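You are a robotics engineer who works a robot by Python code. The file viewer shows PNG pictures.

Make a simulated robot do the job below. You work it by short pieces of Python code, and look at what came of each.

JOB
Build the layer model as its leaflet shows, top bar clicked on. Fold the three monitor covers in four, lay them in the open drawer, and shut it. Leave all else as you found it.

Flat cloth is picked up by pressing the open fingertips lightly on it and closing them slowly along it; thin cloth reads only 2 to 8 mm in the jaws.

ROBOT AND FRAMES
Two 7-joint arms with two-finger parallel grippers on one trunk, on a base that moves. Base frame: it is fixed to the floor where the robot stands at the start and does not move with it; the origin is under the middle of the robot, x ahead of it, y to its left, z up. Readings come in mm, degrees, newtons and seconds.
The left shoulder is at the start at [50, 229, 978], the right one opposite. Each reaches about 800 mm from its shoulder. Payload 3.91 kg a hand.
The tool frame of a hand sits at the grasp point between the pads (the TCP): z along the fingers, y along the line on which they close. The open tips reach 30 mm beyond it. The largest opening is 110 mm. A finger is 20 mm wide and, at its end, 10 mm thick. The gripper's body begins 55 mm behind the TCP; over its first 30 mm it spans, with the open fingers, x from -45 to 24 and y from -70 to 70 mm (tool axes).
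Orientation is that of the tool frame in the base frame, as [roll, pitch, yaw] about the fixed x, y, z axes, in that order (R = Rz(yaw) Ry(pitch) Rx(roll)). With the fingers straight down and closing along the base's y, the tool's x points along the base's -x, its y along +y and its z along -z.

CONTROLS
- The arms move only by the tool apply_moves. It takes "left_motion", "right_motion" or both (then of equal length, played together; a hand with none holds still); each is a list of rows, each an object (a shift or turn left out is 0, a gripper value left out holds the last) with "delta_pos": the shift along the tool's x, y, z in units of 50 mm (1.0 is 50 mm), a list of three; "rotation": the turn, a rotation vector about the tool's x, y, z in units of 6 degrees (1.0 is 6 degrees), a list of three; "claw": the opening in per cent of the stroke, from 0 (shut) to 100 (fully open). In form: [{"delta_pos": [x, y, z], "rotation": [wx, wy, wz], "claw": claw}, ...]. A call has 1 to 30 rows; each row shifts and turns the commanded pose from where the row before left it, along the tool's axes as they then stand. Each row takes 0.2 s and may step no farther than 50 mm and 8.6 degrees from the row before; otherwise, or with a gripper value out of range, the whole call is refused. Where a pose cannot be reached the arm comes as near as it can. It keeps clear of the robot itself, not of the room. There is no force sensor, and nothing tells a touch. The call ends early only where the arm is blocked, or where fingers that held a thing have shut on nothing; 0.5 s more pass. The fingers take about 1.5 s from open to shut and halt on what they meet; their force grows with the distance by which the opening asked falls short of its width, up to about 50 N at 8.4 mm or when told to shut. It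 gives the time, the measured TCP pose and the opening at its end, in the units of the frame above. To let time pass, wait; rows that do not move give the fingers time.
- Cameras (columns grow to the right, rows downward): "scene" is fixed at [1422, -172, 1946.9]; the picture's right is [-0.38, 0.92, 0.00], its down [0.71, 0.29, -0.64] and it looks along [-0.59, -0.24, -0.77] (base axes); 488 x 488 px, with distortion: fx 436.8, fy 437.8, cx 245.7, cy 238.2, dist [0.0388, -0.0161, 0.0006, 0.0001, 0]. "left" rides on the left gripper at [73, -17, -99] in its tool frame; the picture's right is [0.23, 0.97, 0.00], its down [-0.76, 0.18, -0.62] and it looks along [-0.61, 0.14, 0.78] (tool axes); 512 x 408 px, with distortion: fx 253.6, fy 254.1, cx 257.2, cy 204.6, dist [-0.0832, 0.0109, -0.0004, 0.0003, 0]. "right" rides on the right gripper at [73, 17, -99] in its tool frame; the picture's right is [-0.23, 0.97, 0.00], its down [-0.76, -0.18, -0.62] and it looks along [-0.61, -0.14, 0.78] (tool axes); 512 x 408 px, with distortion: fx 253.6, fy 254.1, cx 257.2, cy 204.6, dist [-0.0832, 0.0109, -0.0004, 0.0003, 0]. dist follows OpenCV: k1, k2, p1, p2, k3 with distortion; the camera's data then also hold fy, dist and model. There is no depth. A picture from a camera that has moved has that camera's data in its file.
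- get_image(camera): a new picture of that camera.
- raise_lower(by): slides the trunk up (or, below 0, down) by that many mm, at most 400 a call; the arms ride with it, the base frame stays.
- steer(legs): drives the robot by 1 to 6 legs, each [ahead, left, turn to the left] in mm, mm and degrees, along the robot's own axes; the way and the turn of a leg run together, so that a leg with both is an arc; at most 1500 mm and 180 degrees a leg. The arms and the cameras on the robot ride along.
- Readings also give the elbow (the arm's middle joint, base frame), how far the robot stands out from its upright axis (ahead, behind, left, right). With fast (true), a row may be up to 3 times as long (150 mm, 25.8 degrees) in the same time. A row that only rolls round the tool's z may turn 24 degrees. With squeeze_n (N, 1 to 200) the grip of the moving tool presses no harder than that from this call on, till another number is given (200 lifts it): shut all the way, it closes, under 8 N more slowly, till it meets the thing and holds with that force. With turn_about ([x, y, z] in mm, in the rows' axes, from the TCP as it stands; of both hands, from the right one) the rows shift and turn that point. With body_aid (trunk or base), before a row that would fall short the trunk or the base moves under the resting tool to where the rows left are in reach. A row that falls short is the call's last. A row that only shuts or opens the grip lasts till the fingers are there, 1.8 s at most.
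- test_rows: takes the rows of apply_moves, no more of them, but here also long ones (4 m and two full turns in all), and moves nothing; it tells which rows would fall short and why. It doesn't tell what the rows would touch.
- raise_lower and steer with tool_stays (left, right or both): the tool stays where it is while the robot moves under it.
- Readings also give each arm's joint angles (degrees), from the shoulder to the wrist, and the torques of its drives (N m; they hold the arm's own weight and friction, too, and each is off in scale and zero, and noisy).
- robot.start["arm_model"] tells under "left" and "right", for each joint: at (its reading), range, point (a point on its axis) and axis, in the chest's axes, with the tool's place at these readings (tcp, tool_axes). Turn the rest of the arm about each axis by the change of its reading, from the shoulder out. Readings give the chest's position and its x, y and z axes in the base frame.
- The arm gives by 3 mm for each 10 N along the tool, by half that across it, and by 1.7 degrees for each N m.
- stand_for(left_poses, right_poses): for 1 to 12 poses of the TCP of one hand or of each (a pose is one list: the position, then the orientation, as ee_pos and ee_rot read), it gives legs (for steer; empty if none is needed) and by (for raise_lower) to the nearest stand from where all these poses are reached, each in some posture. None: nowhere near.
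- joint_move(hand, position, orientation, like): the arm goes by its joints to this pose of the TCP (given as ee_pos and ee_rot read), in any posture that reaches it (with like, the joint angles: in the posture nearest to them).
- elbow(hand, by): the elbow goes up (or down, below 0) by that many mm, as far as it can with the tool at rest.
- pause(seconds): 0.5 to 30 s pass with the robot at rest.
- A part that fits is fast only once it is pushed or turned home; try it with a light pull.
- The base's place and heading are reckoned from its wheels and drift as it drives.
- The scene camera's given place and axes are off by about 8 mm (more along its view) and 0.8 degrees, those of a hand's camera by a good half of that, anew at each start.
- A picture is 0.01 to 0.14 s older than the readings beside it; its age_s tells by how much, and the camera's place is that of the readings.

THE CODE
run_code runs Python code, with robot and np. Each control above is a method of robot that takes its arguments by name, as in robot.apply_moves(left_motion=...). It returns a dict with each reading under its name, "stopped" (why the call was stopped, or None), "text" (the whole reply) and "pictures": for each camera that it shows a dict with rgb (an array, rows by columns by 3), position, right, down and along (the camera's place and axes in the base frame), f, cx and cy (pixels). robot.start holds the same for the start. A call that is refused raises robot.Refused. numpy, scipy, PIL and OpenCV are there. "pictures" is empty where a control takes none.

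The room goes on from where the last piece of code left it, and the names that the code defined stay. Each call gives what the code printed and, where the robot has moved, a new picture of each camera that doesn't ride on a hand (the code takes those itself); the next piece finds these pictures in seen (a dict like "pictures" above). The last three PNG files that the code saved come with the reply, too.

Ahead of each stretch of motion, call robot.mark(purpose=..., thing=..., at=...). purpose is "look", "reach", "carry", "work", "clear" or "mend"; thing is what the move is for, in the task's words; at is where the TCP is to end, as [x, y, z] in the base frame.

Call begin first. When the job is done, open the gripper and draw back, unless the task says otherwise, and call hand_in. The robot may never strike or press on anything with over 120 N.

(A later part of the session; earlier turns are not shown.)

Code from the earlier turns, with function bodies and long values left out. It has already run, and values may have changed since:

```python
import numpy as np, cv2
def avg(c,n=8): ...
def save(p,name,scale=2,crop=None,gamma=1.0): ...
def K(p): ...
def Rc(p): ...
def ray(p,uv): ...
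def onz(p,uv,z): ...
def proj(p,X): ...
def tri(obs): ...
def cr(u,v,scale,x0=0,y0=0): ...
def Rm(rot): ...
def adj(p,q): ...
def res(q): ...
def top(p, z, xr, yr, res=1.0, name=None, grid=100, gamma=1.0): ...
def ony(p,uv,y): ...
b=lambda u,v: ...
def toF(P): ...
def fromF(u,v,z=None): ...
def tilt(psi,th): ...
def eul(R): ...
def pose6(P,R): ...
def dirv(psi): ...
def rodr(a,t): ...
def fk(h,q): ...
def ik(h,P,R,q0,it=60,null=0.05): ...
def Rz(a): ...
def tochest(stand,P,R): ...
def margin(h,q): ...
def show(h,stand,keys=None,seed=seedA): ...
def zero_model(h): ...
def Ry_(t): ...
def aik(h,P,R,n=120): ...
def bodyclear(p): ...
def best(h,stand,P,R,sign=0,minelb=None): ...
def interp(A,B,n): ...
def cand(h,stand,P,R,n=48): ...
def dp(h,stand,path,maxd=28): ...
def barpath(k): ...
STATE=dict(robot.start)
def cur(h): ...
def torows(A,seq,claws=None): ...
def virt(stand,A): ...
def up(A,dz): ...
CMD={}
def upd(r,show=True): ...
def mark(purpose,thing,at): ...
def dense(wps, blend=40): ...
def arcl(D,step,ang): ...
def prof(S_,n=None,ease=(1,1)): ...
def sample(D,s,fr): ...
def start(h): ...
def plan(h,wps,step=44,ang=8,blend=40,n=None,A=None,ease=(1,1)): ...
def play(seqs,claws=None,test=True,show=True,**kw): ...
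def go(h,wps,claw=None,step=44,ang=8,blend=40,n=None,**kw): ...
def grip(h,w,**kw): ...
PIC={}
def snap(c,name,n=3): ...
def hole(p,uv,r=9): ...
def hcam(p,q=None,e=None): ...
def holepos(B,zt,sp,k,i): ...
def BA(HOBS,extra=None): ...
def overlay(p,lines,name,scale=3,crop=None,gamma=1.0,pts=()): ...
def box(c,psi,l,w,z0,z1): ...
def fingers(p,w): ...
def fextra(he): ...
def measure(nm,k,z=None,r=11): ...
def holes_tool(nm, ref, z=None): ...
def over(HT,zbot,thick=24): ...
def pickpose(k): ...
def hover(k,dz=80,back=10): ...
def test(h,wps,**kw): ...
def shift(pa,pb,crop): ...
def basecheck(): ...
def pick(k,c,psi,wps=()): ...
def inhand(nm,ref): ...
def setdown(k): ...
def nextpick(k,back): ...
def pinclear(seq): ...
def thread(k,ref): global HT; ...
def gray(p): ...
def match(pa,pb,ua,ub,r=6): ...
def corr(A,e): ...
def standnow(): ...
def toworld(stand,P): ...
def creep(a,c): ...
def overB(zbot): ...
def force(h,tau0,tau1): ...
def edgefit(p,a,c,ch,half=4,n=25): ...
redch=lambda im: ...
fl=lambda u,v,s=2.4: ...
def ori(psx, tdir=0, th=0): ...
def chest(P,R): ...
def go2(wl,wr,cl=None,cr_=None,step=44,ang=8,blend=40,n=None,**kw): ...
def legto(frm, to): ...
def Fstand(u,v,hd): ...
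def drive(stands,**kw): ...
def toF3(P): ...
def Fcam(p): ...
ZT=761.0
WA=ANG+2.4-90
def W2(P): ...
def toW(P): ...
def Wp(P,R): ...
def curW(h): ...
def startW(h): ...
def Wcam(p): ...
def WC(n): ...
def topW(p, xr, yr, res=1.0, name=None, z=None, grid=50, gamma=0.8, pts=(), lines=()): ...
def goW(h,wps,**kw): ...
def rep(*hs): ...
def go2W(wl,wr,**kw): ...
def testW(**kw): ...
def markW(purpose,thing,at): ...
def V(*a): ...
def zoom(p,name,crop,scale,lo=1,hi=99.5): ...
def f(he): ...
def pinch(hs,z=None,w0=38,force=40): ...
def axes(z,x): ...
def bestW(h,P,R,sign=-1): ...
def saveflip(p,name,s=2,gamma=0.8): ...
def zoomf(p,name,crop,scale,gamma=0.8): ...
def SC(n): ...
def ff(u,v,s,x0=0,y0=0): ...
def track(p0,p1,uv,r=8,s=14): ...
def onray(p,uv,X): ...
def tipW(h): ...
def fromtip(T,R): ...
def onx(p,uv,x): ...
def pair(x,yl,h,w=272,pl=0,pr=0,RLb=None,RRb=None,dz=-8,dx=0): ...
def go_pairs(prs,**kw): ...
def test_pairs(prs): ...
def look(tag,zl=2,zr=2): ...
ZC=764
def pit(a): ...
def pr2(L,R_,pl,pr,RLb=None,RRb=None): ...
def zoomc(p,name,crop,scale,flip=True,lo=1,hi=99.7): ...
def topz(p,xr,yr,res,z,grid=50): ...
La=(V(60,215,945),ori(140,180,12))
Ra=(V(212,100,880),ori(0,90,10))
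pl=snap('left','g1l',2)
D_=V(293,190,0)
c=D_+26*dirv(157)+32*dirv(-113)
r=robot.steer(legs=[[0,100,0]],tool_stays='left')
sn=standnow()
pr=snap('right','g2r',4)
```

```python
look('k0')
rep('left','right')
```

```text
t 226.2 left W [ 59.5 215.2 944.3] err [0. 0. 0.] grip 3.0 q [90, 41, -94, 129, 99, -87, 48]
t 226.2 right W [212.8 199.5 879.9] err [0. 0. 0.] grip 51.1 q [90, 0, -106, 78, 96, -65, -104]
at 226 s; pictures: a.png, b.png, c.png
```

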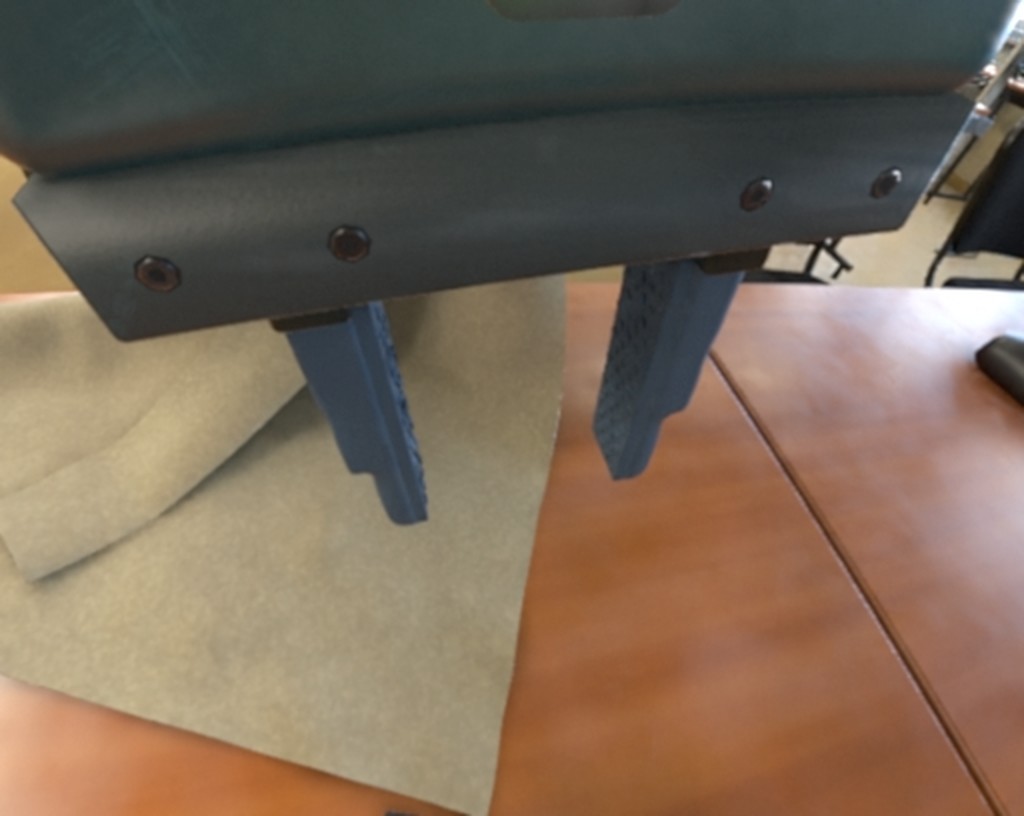

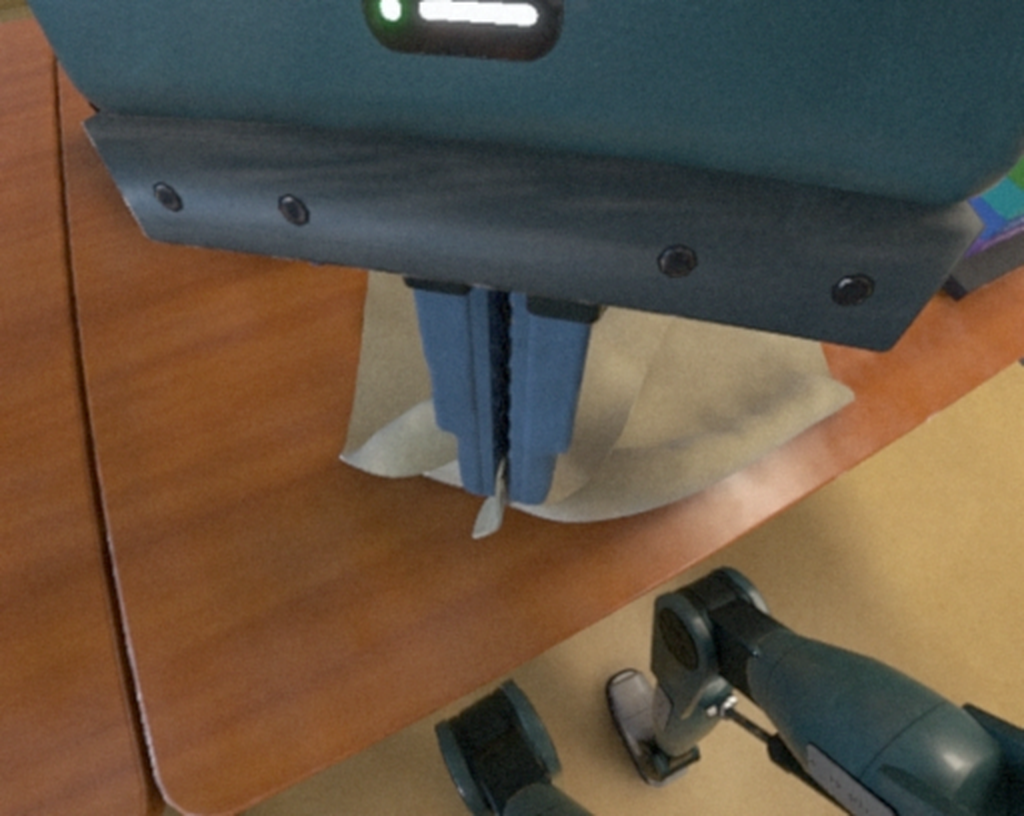

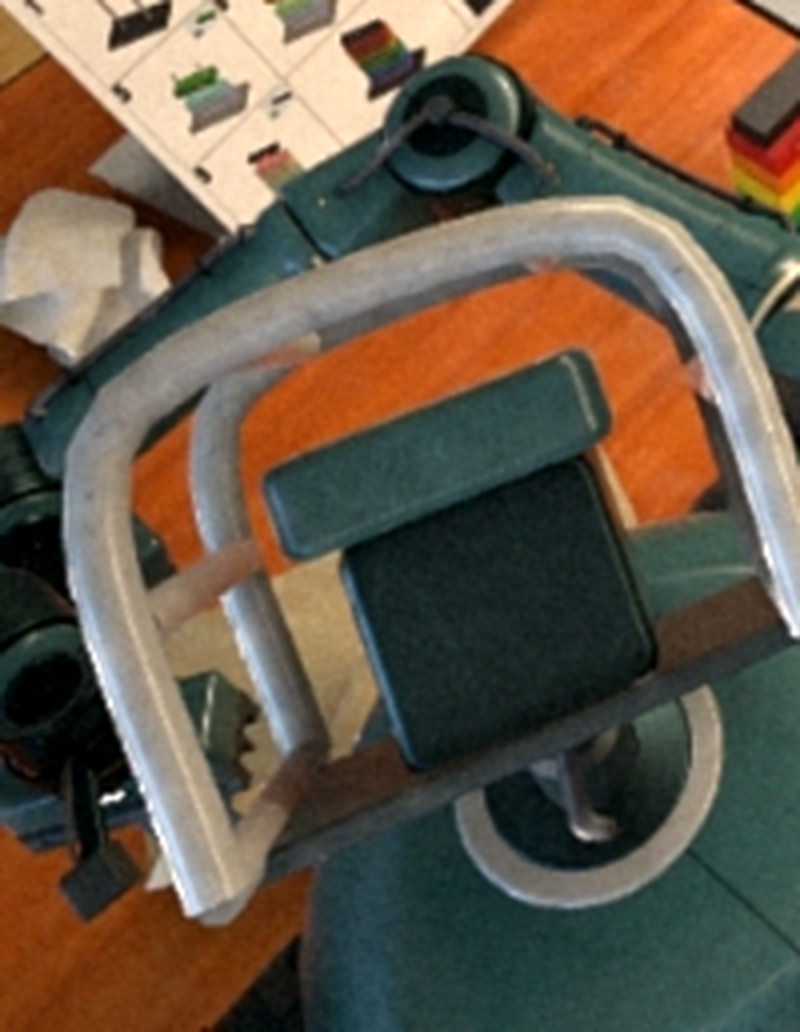

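```python
c=WC('k0r')
for uv in [(490,812),(505,700),(530,560),(560,400),(400,790),(200,735),(0,678)]:
    print(uv,onz(c,*ff(uv[0],uv[1],2,0,0),ZC) if False else '',end=' ')
print()
topW(c,(0,330),(-50,330),0.5,'a.png',z=ZC,pts=[(256,172),(292,191)])
D=V(292,191,0); cD=D+26*dirv(157)+32*dirv(-113); print(cD)
print(testW(right=[(V(cD[0],cD[1],820),ori(-23)),(V(cD[0],cD[1],792),ori(-23))]))
```

```text
(490, 812)  (505, 700)  (530, 560)  (560, 400)  (400, 790)  (200, 735)  (0, 678)  
[255.6 171.7   0. ]
every row is in reach
at 226 s; pictures: scene, a.png
```

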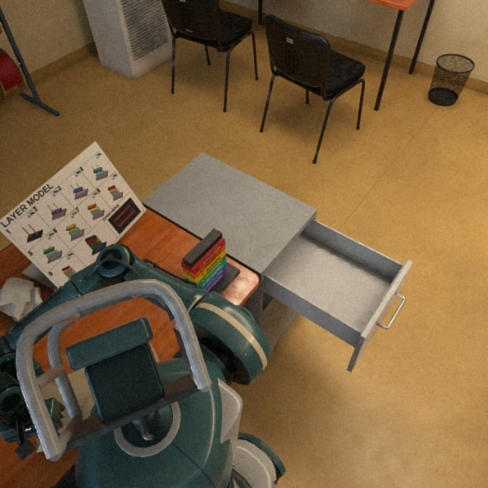

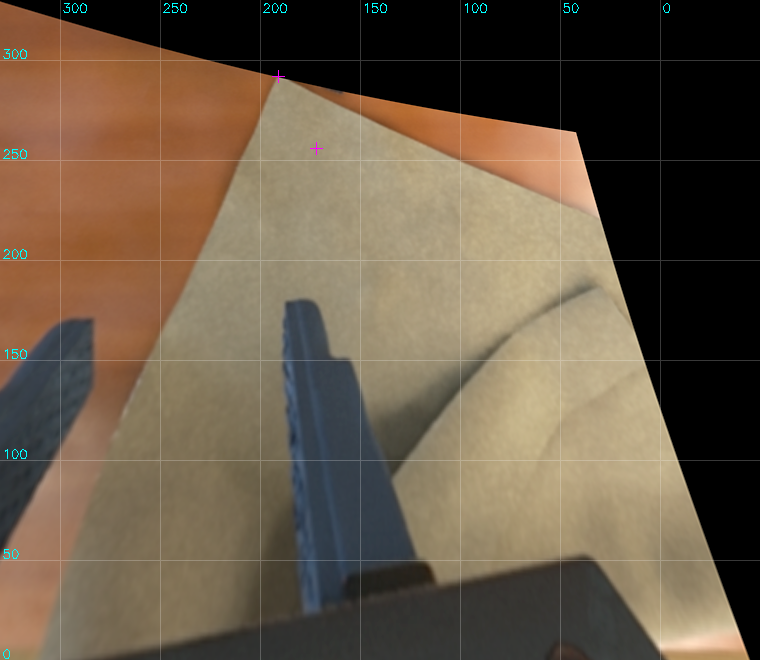

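```python
markW('reach','beige monitor cover, second corner',(256,172,793))
goW('right',[(V(252,175,840),ori(-20,90,2)),(V(255.6,171.7,806),ori(-23))],claw=48)
p=snap('right','k1r',3); saveflip(p,'a.png',2)
c=WC('k1r'); P,R=curW('right')
pts=[P+R@V(sx,sy,30) for sx in(-10,10) for sy in (-24,24)]
topW(c,(180,330),(90,260),0.2,'b.png',z=ZC,pts=pts,grid=20)
```

```text
t 227.8 right W [256.2 171.9 806. ] err [0.6 0.2 0. ] grip 47.4 q [83, -8, -112, 57, 95, -68, -92]
at 228 s; pictures: scene, a.png, b.png
```

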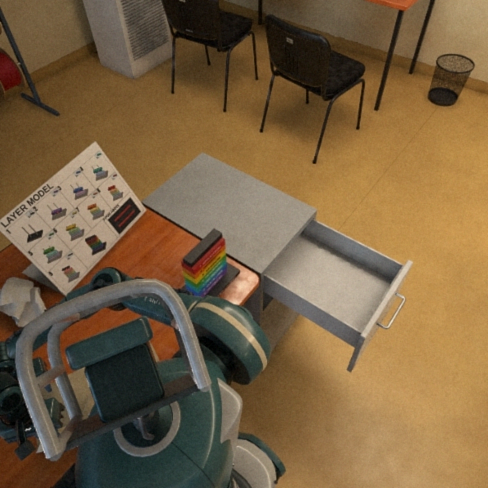

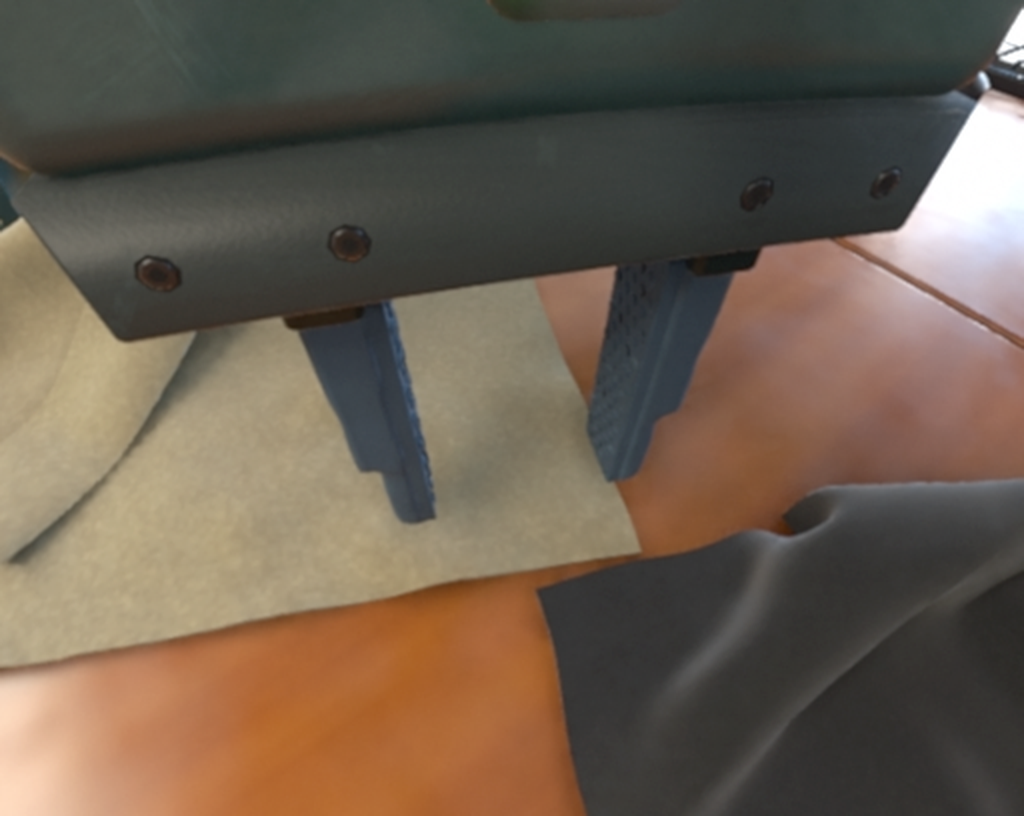

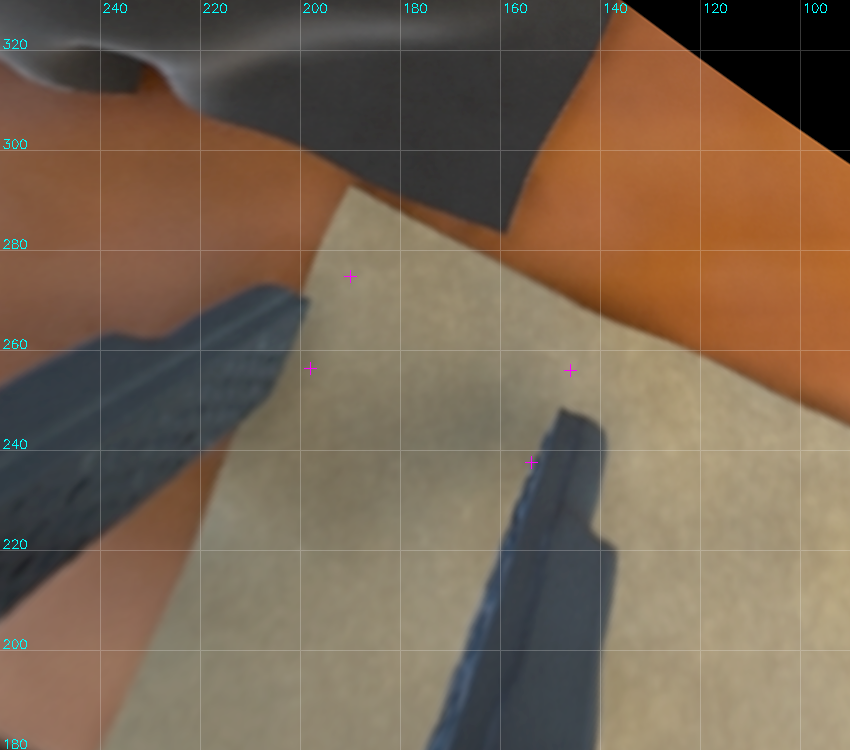

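```python
goW('right',[(V(255.6,171.7,792),ori(-23))],n=2)
P,R=curW('right'); print(P)
```

```text
t 228.5 right W [255.6 171.8 791.9] err [ 0.   0.1 -0.1] grip 47.4 q [81, -8, -112, 56, 94, -68, -92]
[255.6 171.8 791.9]
at 229 s; pictures: scene
```

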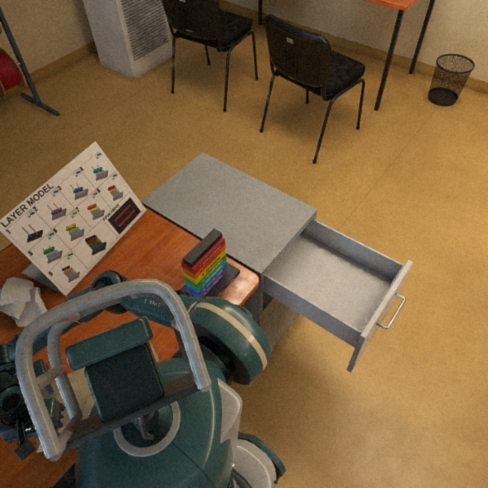

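```python
goW('right',[(V(255.6,171.7,788),ori(-23))],n=1)
p=snap('right','k2r',2); saveflip(p,'a.png',2)
print(curW('right')[0])
```

```text
t 228.9 right W [255.5 171.7 790.1] err [-0.1 -0.   2.1] grip 47.4 q [80, -8, -112, 55, 94, -67, -93]
[255.5 171.7 790.1]
at 229 s; pictures: scene, a.png
```

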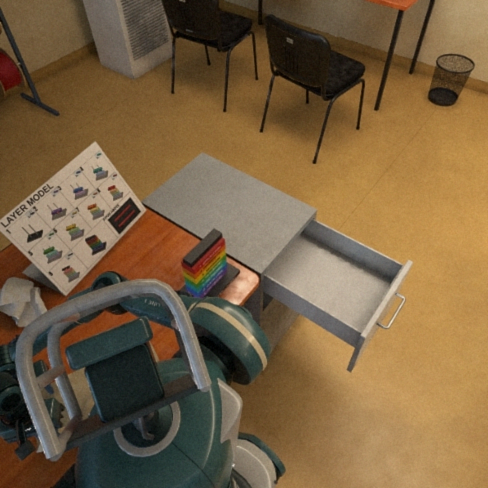

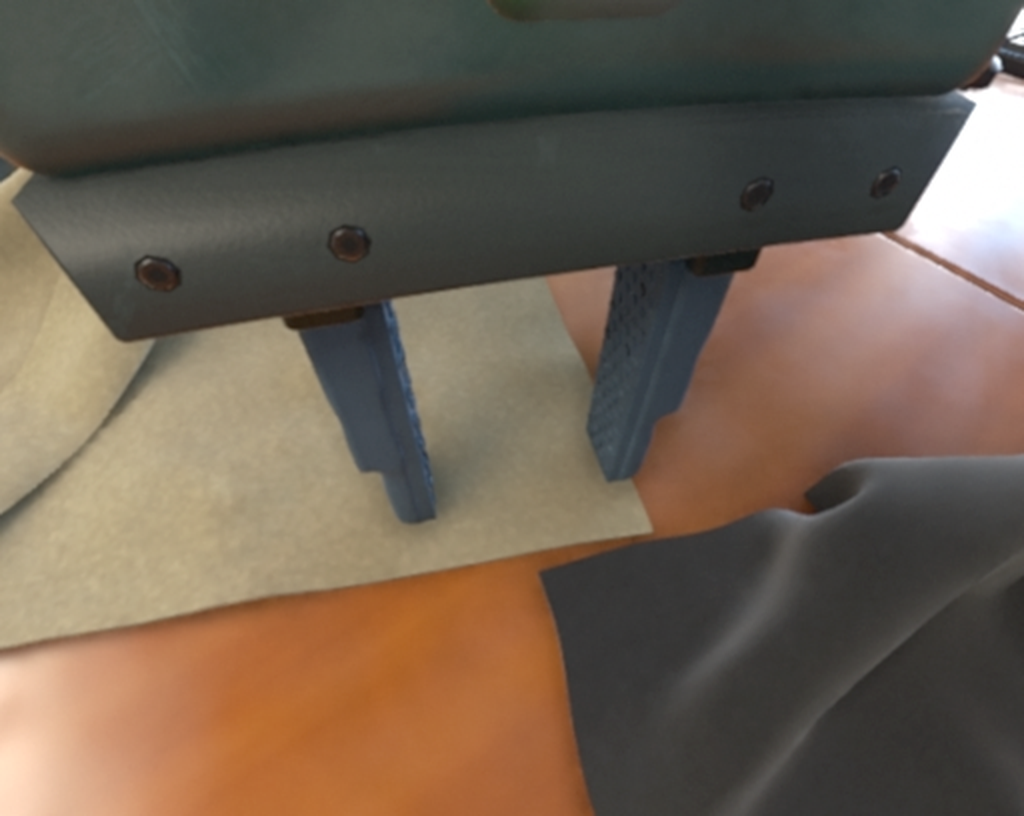

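```python
grip('right',0,squeeze_n=6)
p=snap('right','k3r',2); saveflip(p,'a.png',2); rep('right')
```

```text
t 232.7 right [1291.  -845.9  790. ] err [ 1.  -0.7  2. ] [ 0.1  0.2 -0.2] grip 2.6 q [  80.   -9. -112.   55.   94.  -68.  -93.] chest z 1151.6
t 232.7 right W [256.1 172.8 790. ] err [0.5 1.1 2. ] grip 2.6 q [80, -9, -112, 55, 94, -68, -93]
at 233 s; pictures: scene, a.png
```

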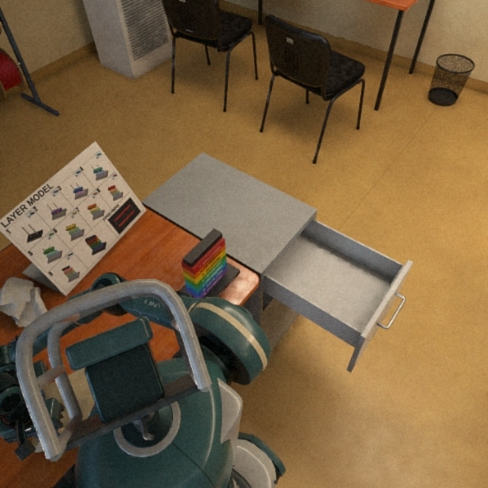

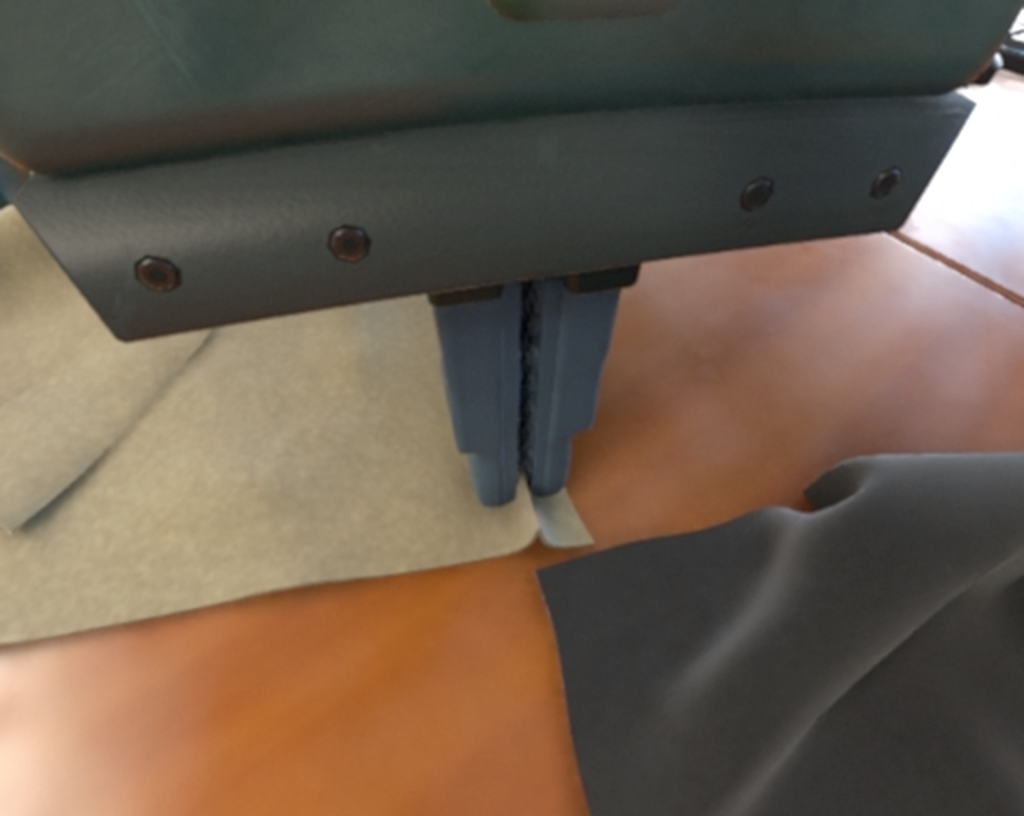

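```python
RL2=ori(90); RR2=ori(-90)
def pp(x,h,yl=112,w=315,pt=0,dzl=5):
    return fromtip((x,yl,ZT+h+dzl),pit(pt)@RL2),fromtip((x,yl-w,ZT+h),pit(pt)@RR2)
wl=[(V(75,205,1000),ori(130,180,6)),(V(150,160,1120),ori(110))]
wr=[(V(254,165,860),ori(-28)),(V(245,-50,1090),ori(-65))]
path=[pp(335,345),pp(325,300),pp(210,215),pp(50,140),pp(110,115),pp(160,60),pp(175,6)]
L=wl+[a for a,_ in path]; Rr=wr+[b_ for _,b_ in path]
print(testW(left=L,right=Rr))
for (a,b_) in path: print(a[0],bestW('left',*a),b_[0],bestW('right',*b_))
print({k:v for k,v in STATE.items() if 'elbow' in k})
```

```text
every row is in reach
[ 335.  112. 1141.] (16, [116, -2, -108, 41, 121, -98, -49]) [ 335. -203. 1136.] (22, [125, 32, -125, 59, 122, -93, -71])
[ 325.  112. 1096.] (22, [113, 3, -107, 53, 117, -92, -42]) [ 325. -203. 1091.] (25, [120, 38, -119, 68, 115, -90, -66])
[ 210.  112. 1011.] (38, [112, 15, -109, 93, 111, -77, -17]) [ 210. -203. 1006.] (31, [117, 59, -116, 106, 102, -84, -48])
[ 50. 112. 936.] (19, [79, 18, -86, 125, 82, -96, 17]) [  50. -203.  931.] (4, [133, 82, -143, 140, 86, -79, -34])
[110. 112. 911.] (30, [88, 19, -98, 114, 85, -83, 6]) [ 110. -203.  906.] (17, [109, 73, -123, 127, 85, -75, -37])
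[160. 112. 856.] (40, [87, 17, -106, 102, 84, -74, -3]) [ 160. -203.  851.] (30, [89, 66, -110, 114, 81, -71, -40])
[175. 112. 802.] (39, [77, 16, -104, 94, 76, -74, -8]) [ 175. -203.  797.] (38, [77, 61, -105, 106, 76, -67, -42])
{'left_elbow': [1661.9, -730.2, 1147.9], 'right_elbow': [1082.0, -663.1, 1093.0]}
at 233 s; pictures: scene
```

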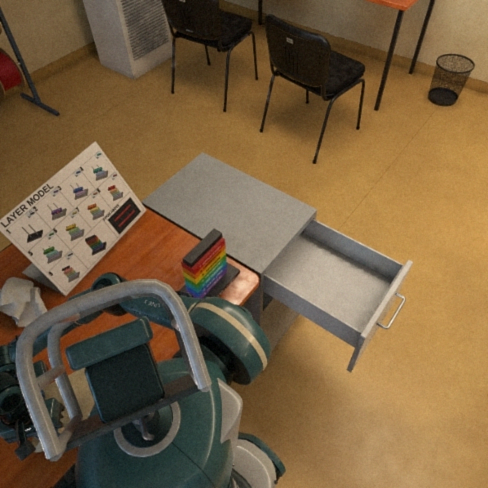

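```python
markW('work','beige monitor cover: lift and spread',(345,-205,1141))
a,b_=pp(345,350,yl=105,w=308)
go2W(wl+[a],wr+[b_],step=36,blend=80,squeeze_n=12)
robot.pause(seconds=1.0)
look('k4')
```

```text
t 236.7 left W [ 345.1  105.1 1146. ] err [0.1 0.1 0. ] grip 3.0 q [108, -6, -86, 32, 98, -106, -50]
t 236.7 right W [ 345.1 -203.3 1141.2] err [ 0.1 -0.3  0.2] grip 2.6 q [117, 33, -107, 54, 109, -101, -70]
at 239 s; pictures: scene, a.png, b.png, c.png
```

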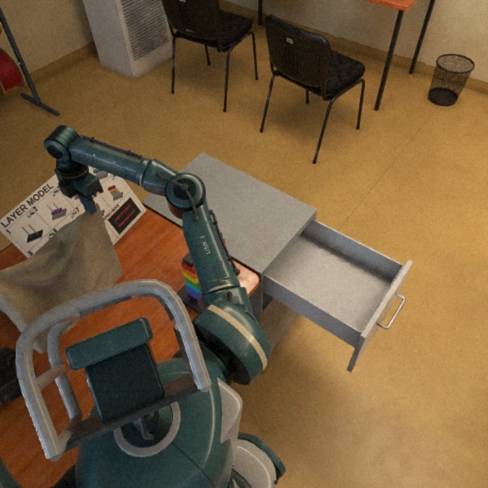

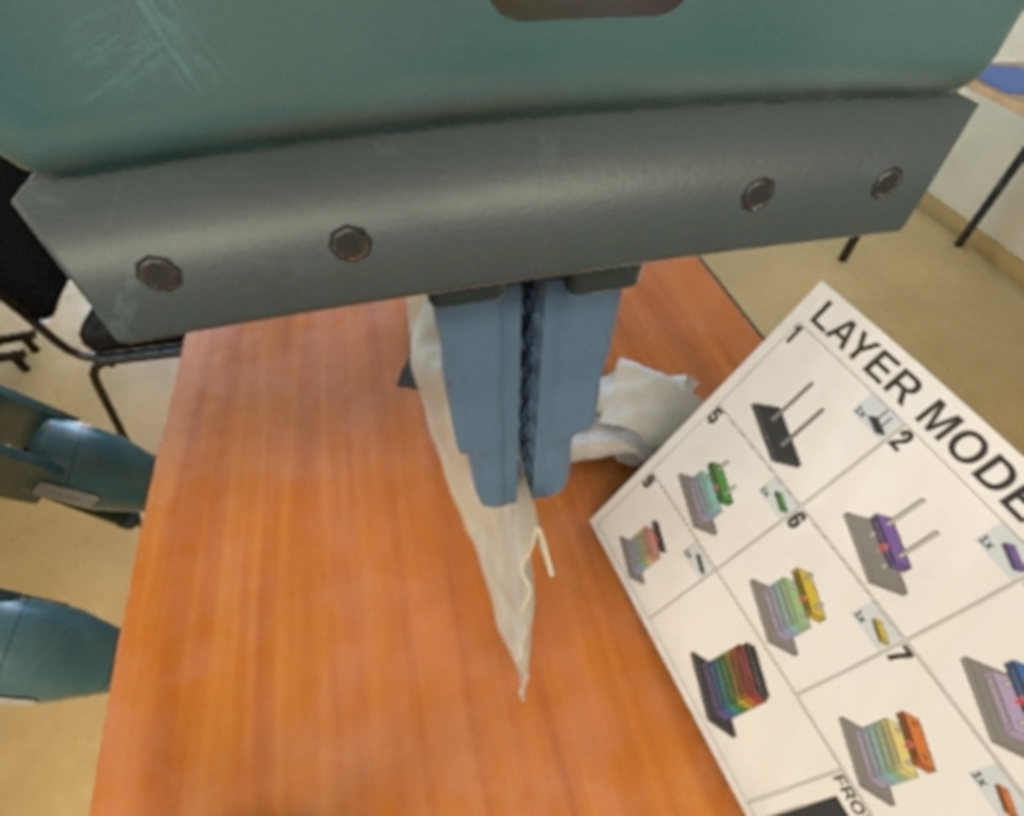

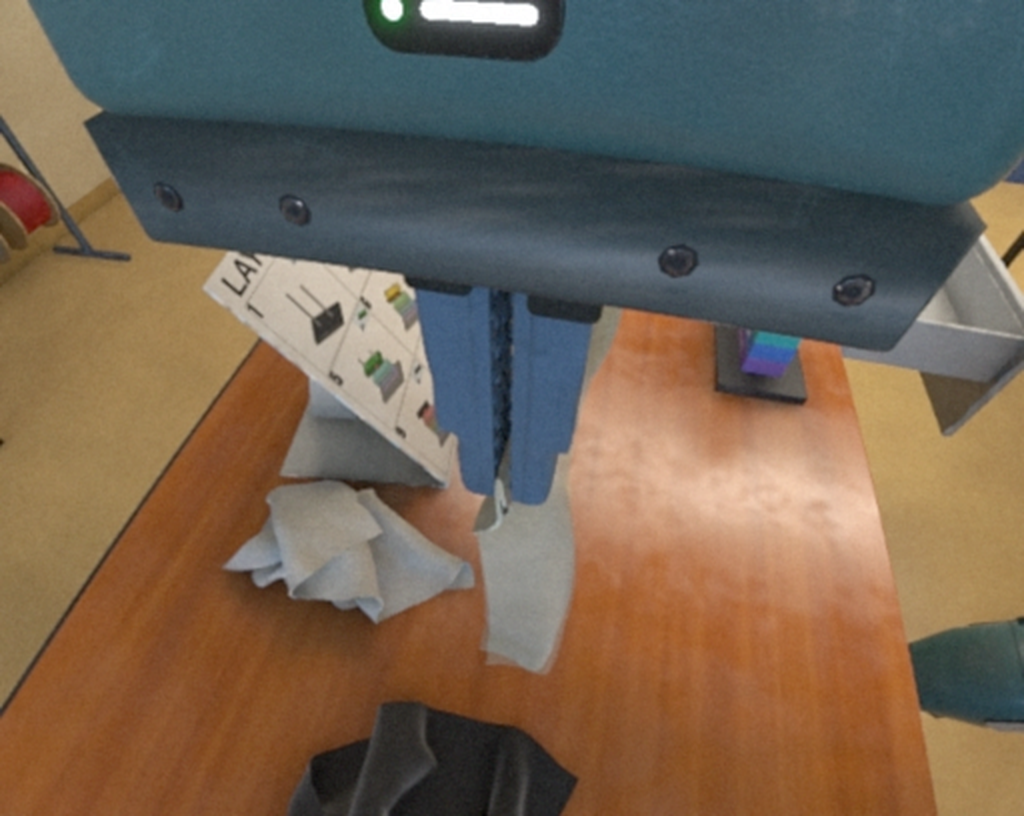

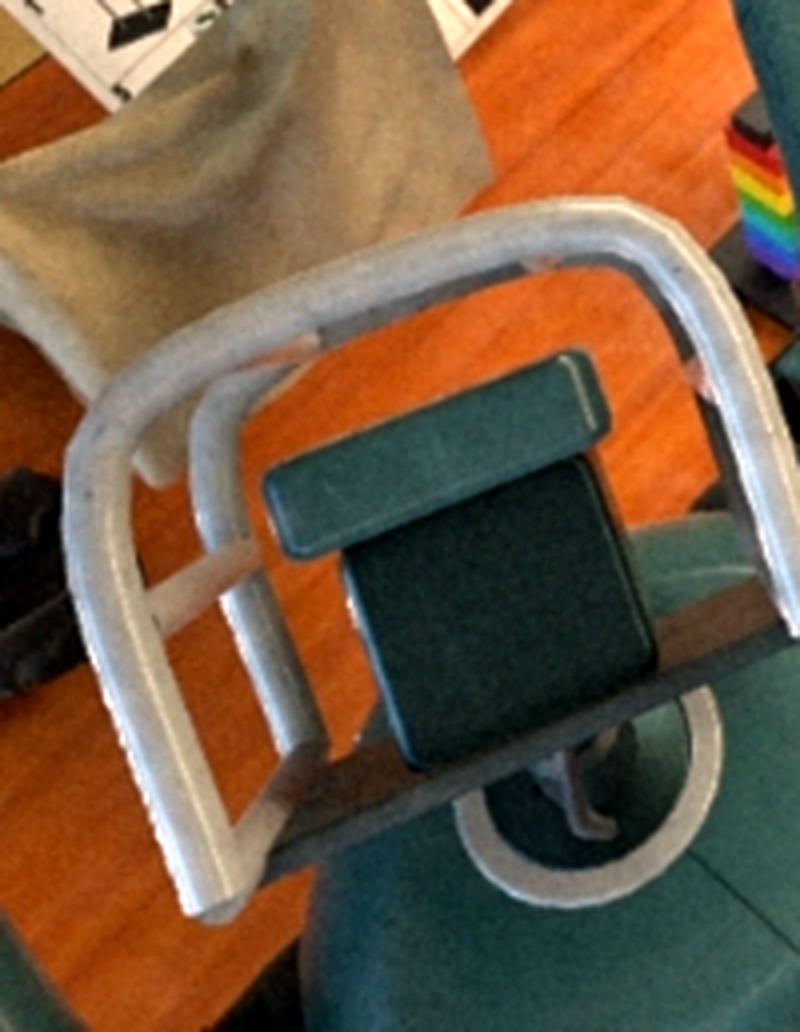

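```python
p=snap('scene','k5s',3); zoom(p,'a.png',(0,170,150,370),5)
sc=SC('k5s')
for h in ('left','right'): print(h,tipW(h),proj(sc,tipW(h)))
for uv in [(0,270),(25,263),(45,252),(65,230),(80,214),(100,212),(123,276),(40,352)]:
    print(uv,onx(sc,uv,345).round())
```

```text
left [ 345.  105. 1116.] [[-14.9 290.9]]
right [ 345. -203. 1111.] [[ 92.7 211.9]]
(0, 270) [ 345.   56. 1141.]
(25, 263) [ 345.    4. 1111.]
(45, 252) [ 345.  -48. 1099.]
(65, 230) [ 345. -116. 1119.]
(80, 214) [ 345. -169. 1132.]
(100, 212) [ 345. -222. 1094.]
(123, 276) [ 345. -218.  800.]
(40, 352) [345.  98. 794.]
at 240 s; pictures: a.png
```

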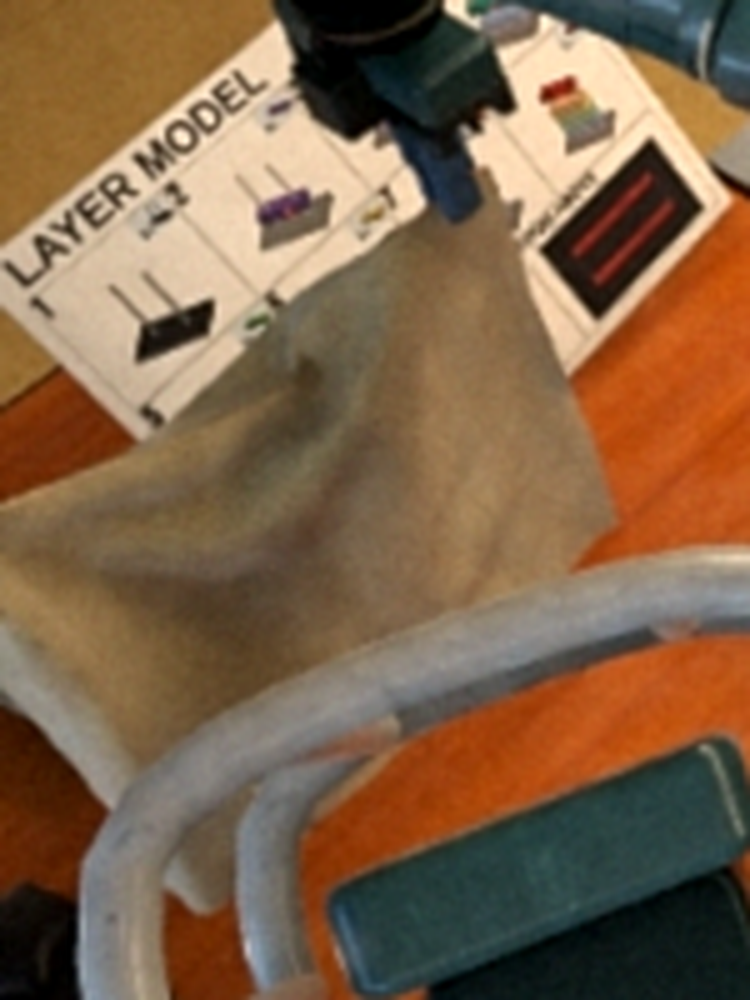

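```python
def pp(x,h,yl=122,w=325,pt=0,dzl=5,tr=0,tl=0):
    return fromtip((x,yl,ZT+h+dzl),pit(pt)@ori(90,90,tl)),fromtip((x,yl-w,ZT+h),pit(pt)@ori(-90,-90,tr))
markW('work','beige monitor cover: lay its lower half down',(80,-200,935))
go_pairs([pp(345,345,yl=116),pp(335,308,yl=118),pp(215,248,yl=122,pt=-4),pp(100,195,yl=125,pt=-8),pp(75,143,yl=125,pt=-10)],step=26,blend=50)
look('k6')
topW(WC('k6r'),(0,350),(-300,200),0.6,'a.png',z=ZC); topW(WC('k6l'),(0,350),(-300,200),0.6,'b.png',z=ZC); saveflip(PIC['k6l'],'c.png')
```

```text
t 243.6 left W [ 80.4 124.7 938.1] err [ 0.2 -0.3 -0.4] grip 3.0 q [89, 22, -94, 116, 97, -86, 4]
t 243.6 right W [  79.8 -199.7  933.9] err [-0.4  0.3  0.4] grip 2.6 q [110, 73, -118, 128, 97, -85, -38]
at 244 s; pictures: scene, a.png, b.png, c.png
```

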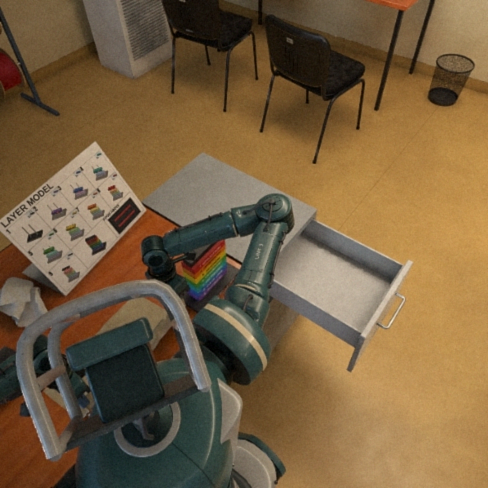

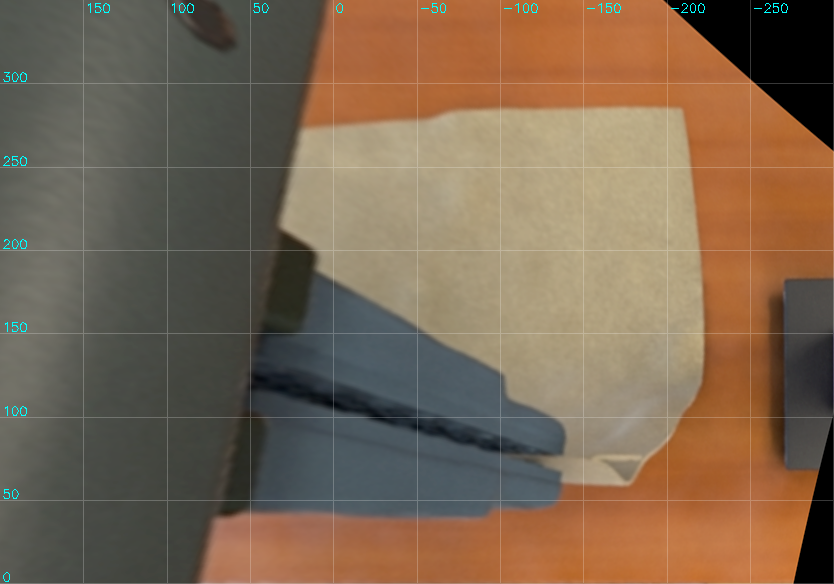

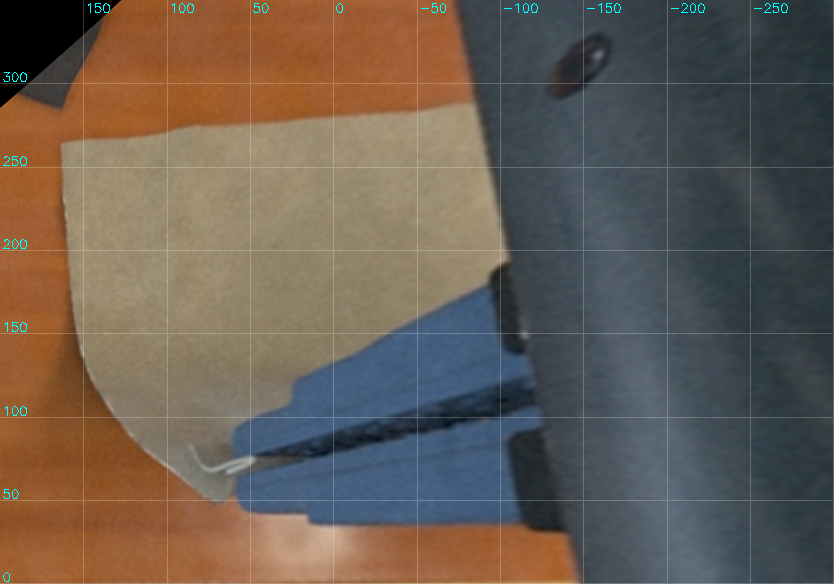

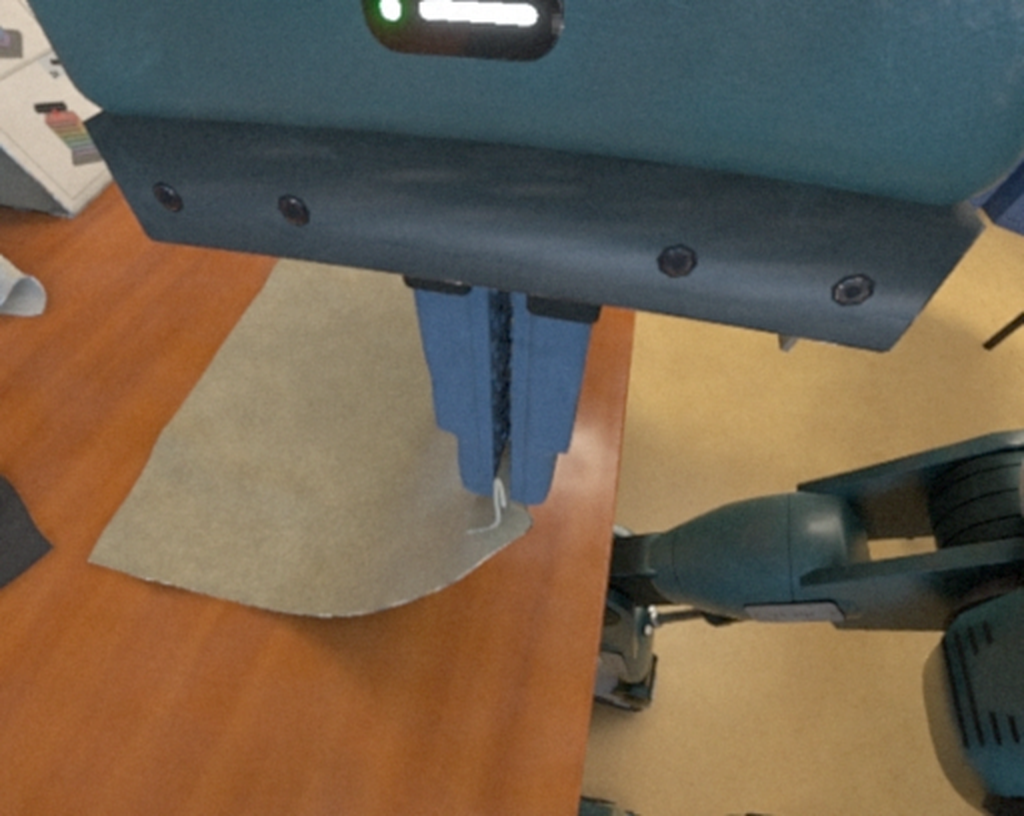

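```python
zoomf(PIC['k6l'],'a.png',(210,215,300,290),10); zoomf(PIC['k6r'],'b.png',(215,215,305,300),10)
def ontool(n,h,uv,xt):
    c=WC(n); P,R=curW(h); o=np.array(c['position']); d=ray(c,uv); t=(xt-(o-P)@R[:,0])/(d@R[:,0]); return (o+t*d-P)@R
for xt in (18,24):
    print(xt,[ontool('k6l','left',ff(u,v,2),xt).round() for u,v in [(498,480),(497,527),(467,533),(510,505),(530,520)]])
print(toW(STATE['right_elbow']) if callable(toW) else '')
```

```text
18 [array([18., -1.,  4.]), array([18., -1., 30.]), array([18.,  8., 39.]), array([18., -4., 16.]), array([ 18., -10.,  22.])]
24 [array([24., -3., -6.]), array([24., -2., 17.]), array([24.,  6., 25.]), array([24., -5.,  4.]), array([ 24., -10.,   9.])]
[ -81.7 -423.  1176.9]
at 244 s; pictures: a.png, b.png
```

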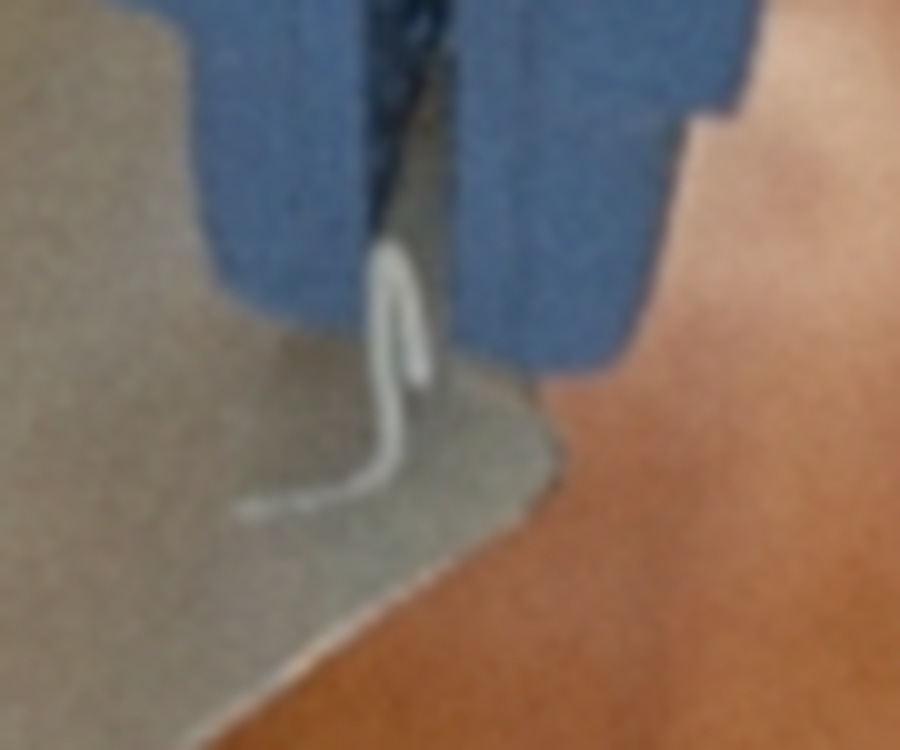

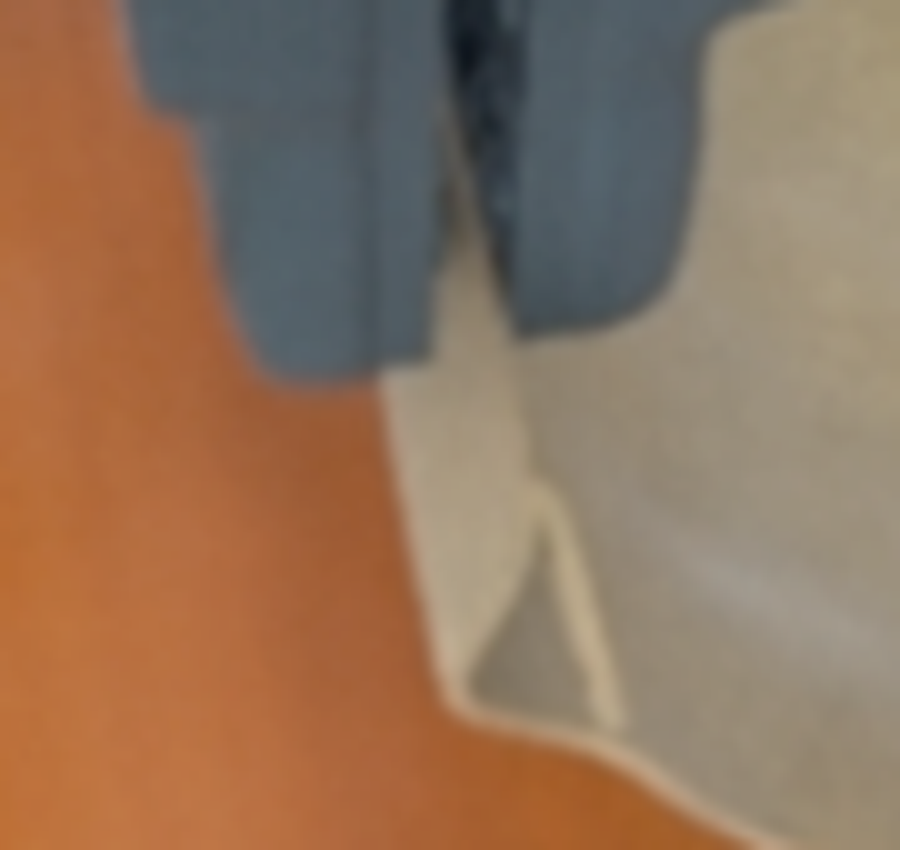

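```python
def q2(L,R_,yaw=0,pt=0,tl=0,tr=0):
    return fromtip((L[0],L[1],ZT+L[2]+5),Rz(yaw)@pit(pt)@ori(90,90,tl)),fromtip((R_[0],R_[1],ZT+R_[2]),Rz(yaw)@pit(pt)@ori(-90,-90,tr))
markW('work','beige monitor cover: first fold',(228,-184,805))
go_pairs([q2((112,130,116),(130,-194,118),1.5,-6,tr=3),q2((168,136,66),(190,-188,68),3,-2,tr=3),q2((203,139.5,16),(226,-184.5,16),4,0)],step=24,blend=40)
look('k7'); print(toW(STATE['right_elbow']))
topW(WC('k7r'),(50,350),(-260,100),0.4,'c.png',z=ZC)
```

```text
t 246.5 left W [202.9 140.2 812.5] err [-0.1  0.7  0.5] grip 3.0 q [79, 20, -103, 93, 78, -74, -10]
t 246.5 right W [ 226.2 -183.8  807.1] err [0.2 0.7 0.1] grip 2.6 q [90, 50, -119, 96, 87, -61, -48]
[  30.  -357.3 1142.9]
at 247 s; pictures: scene, a.png, b.png, c.png
```

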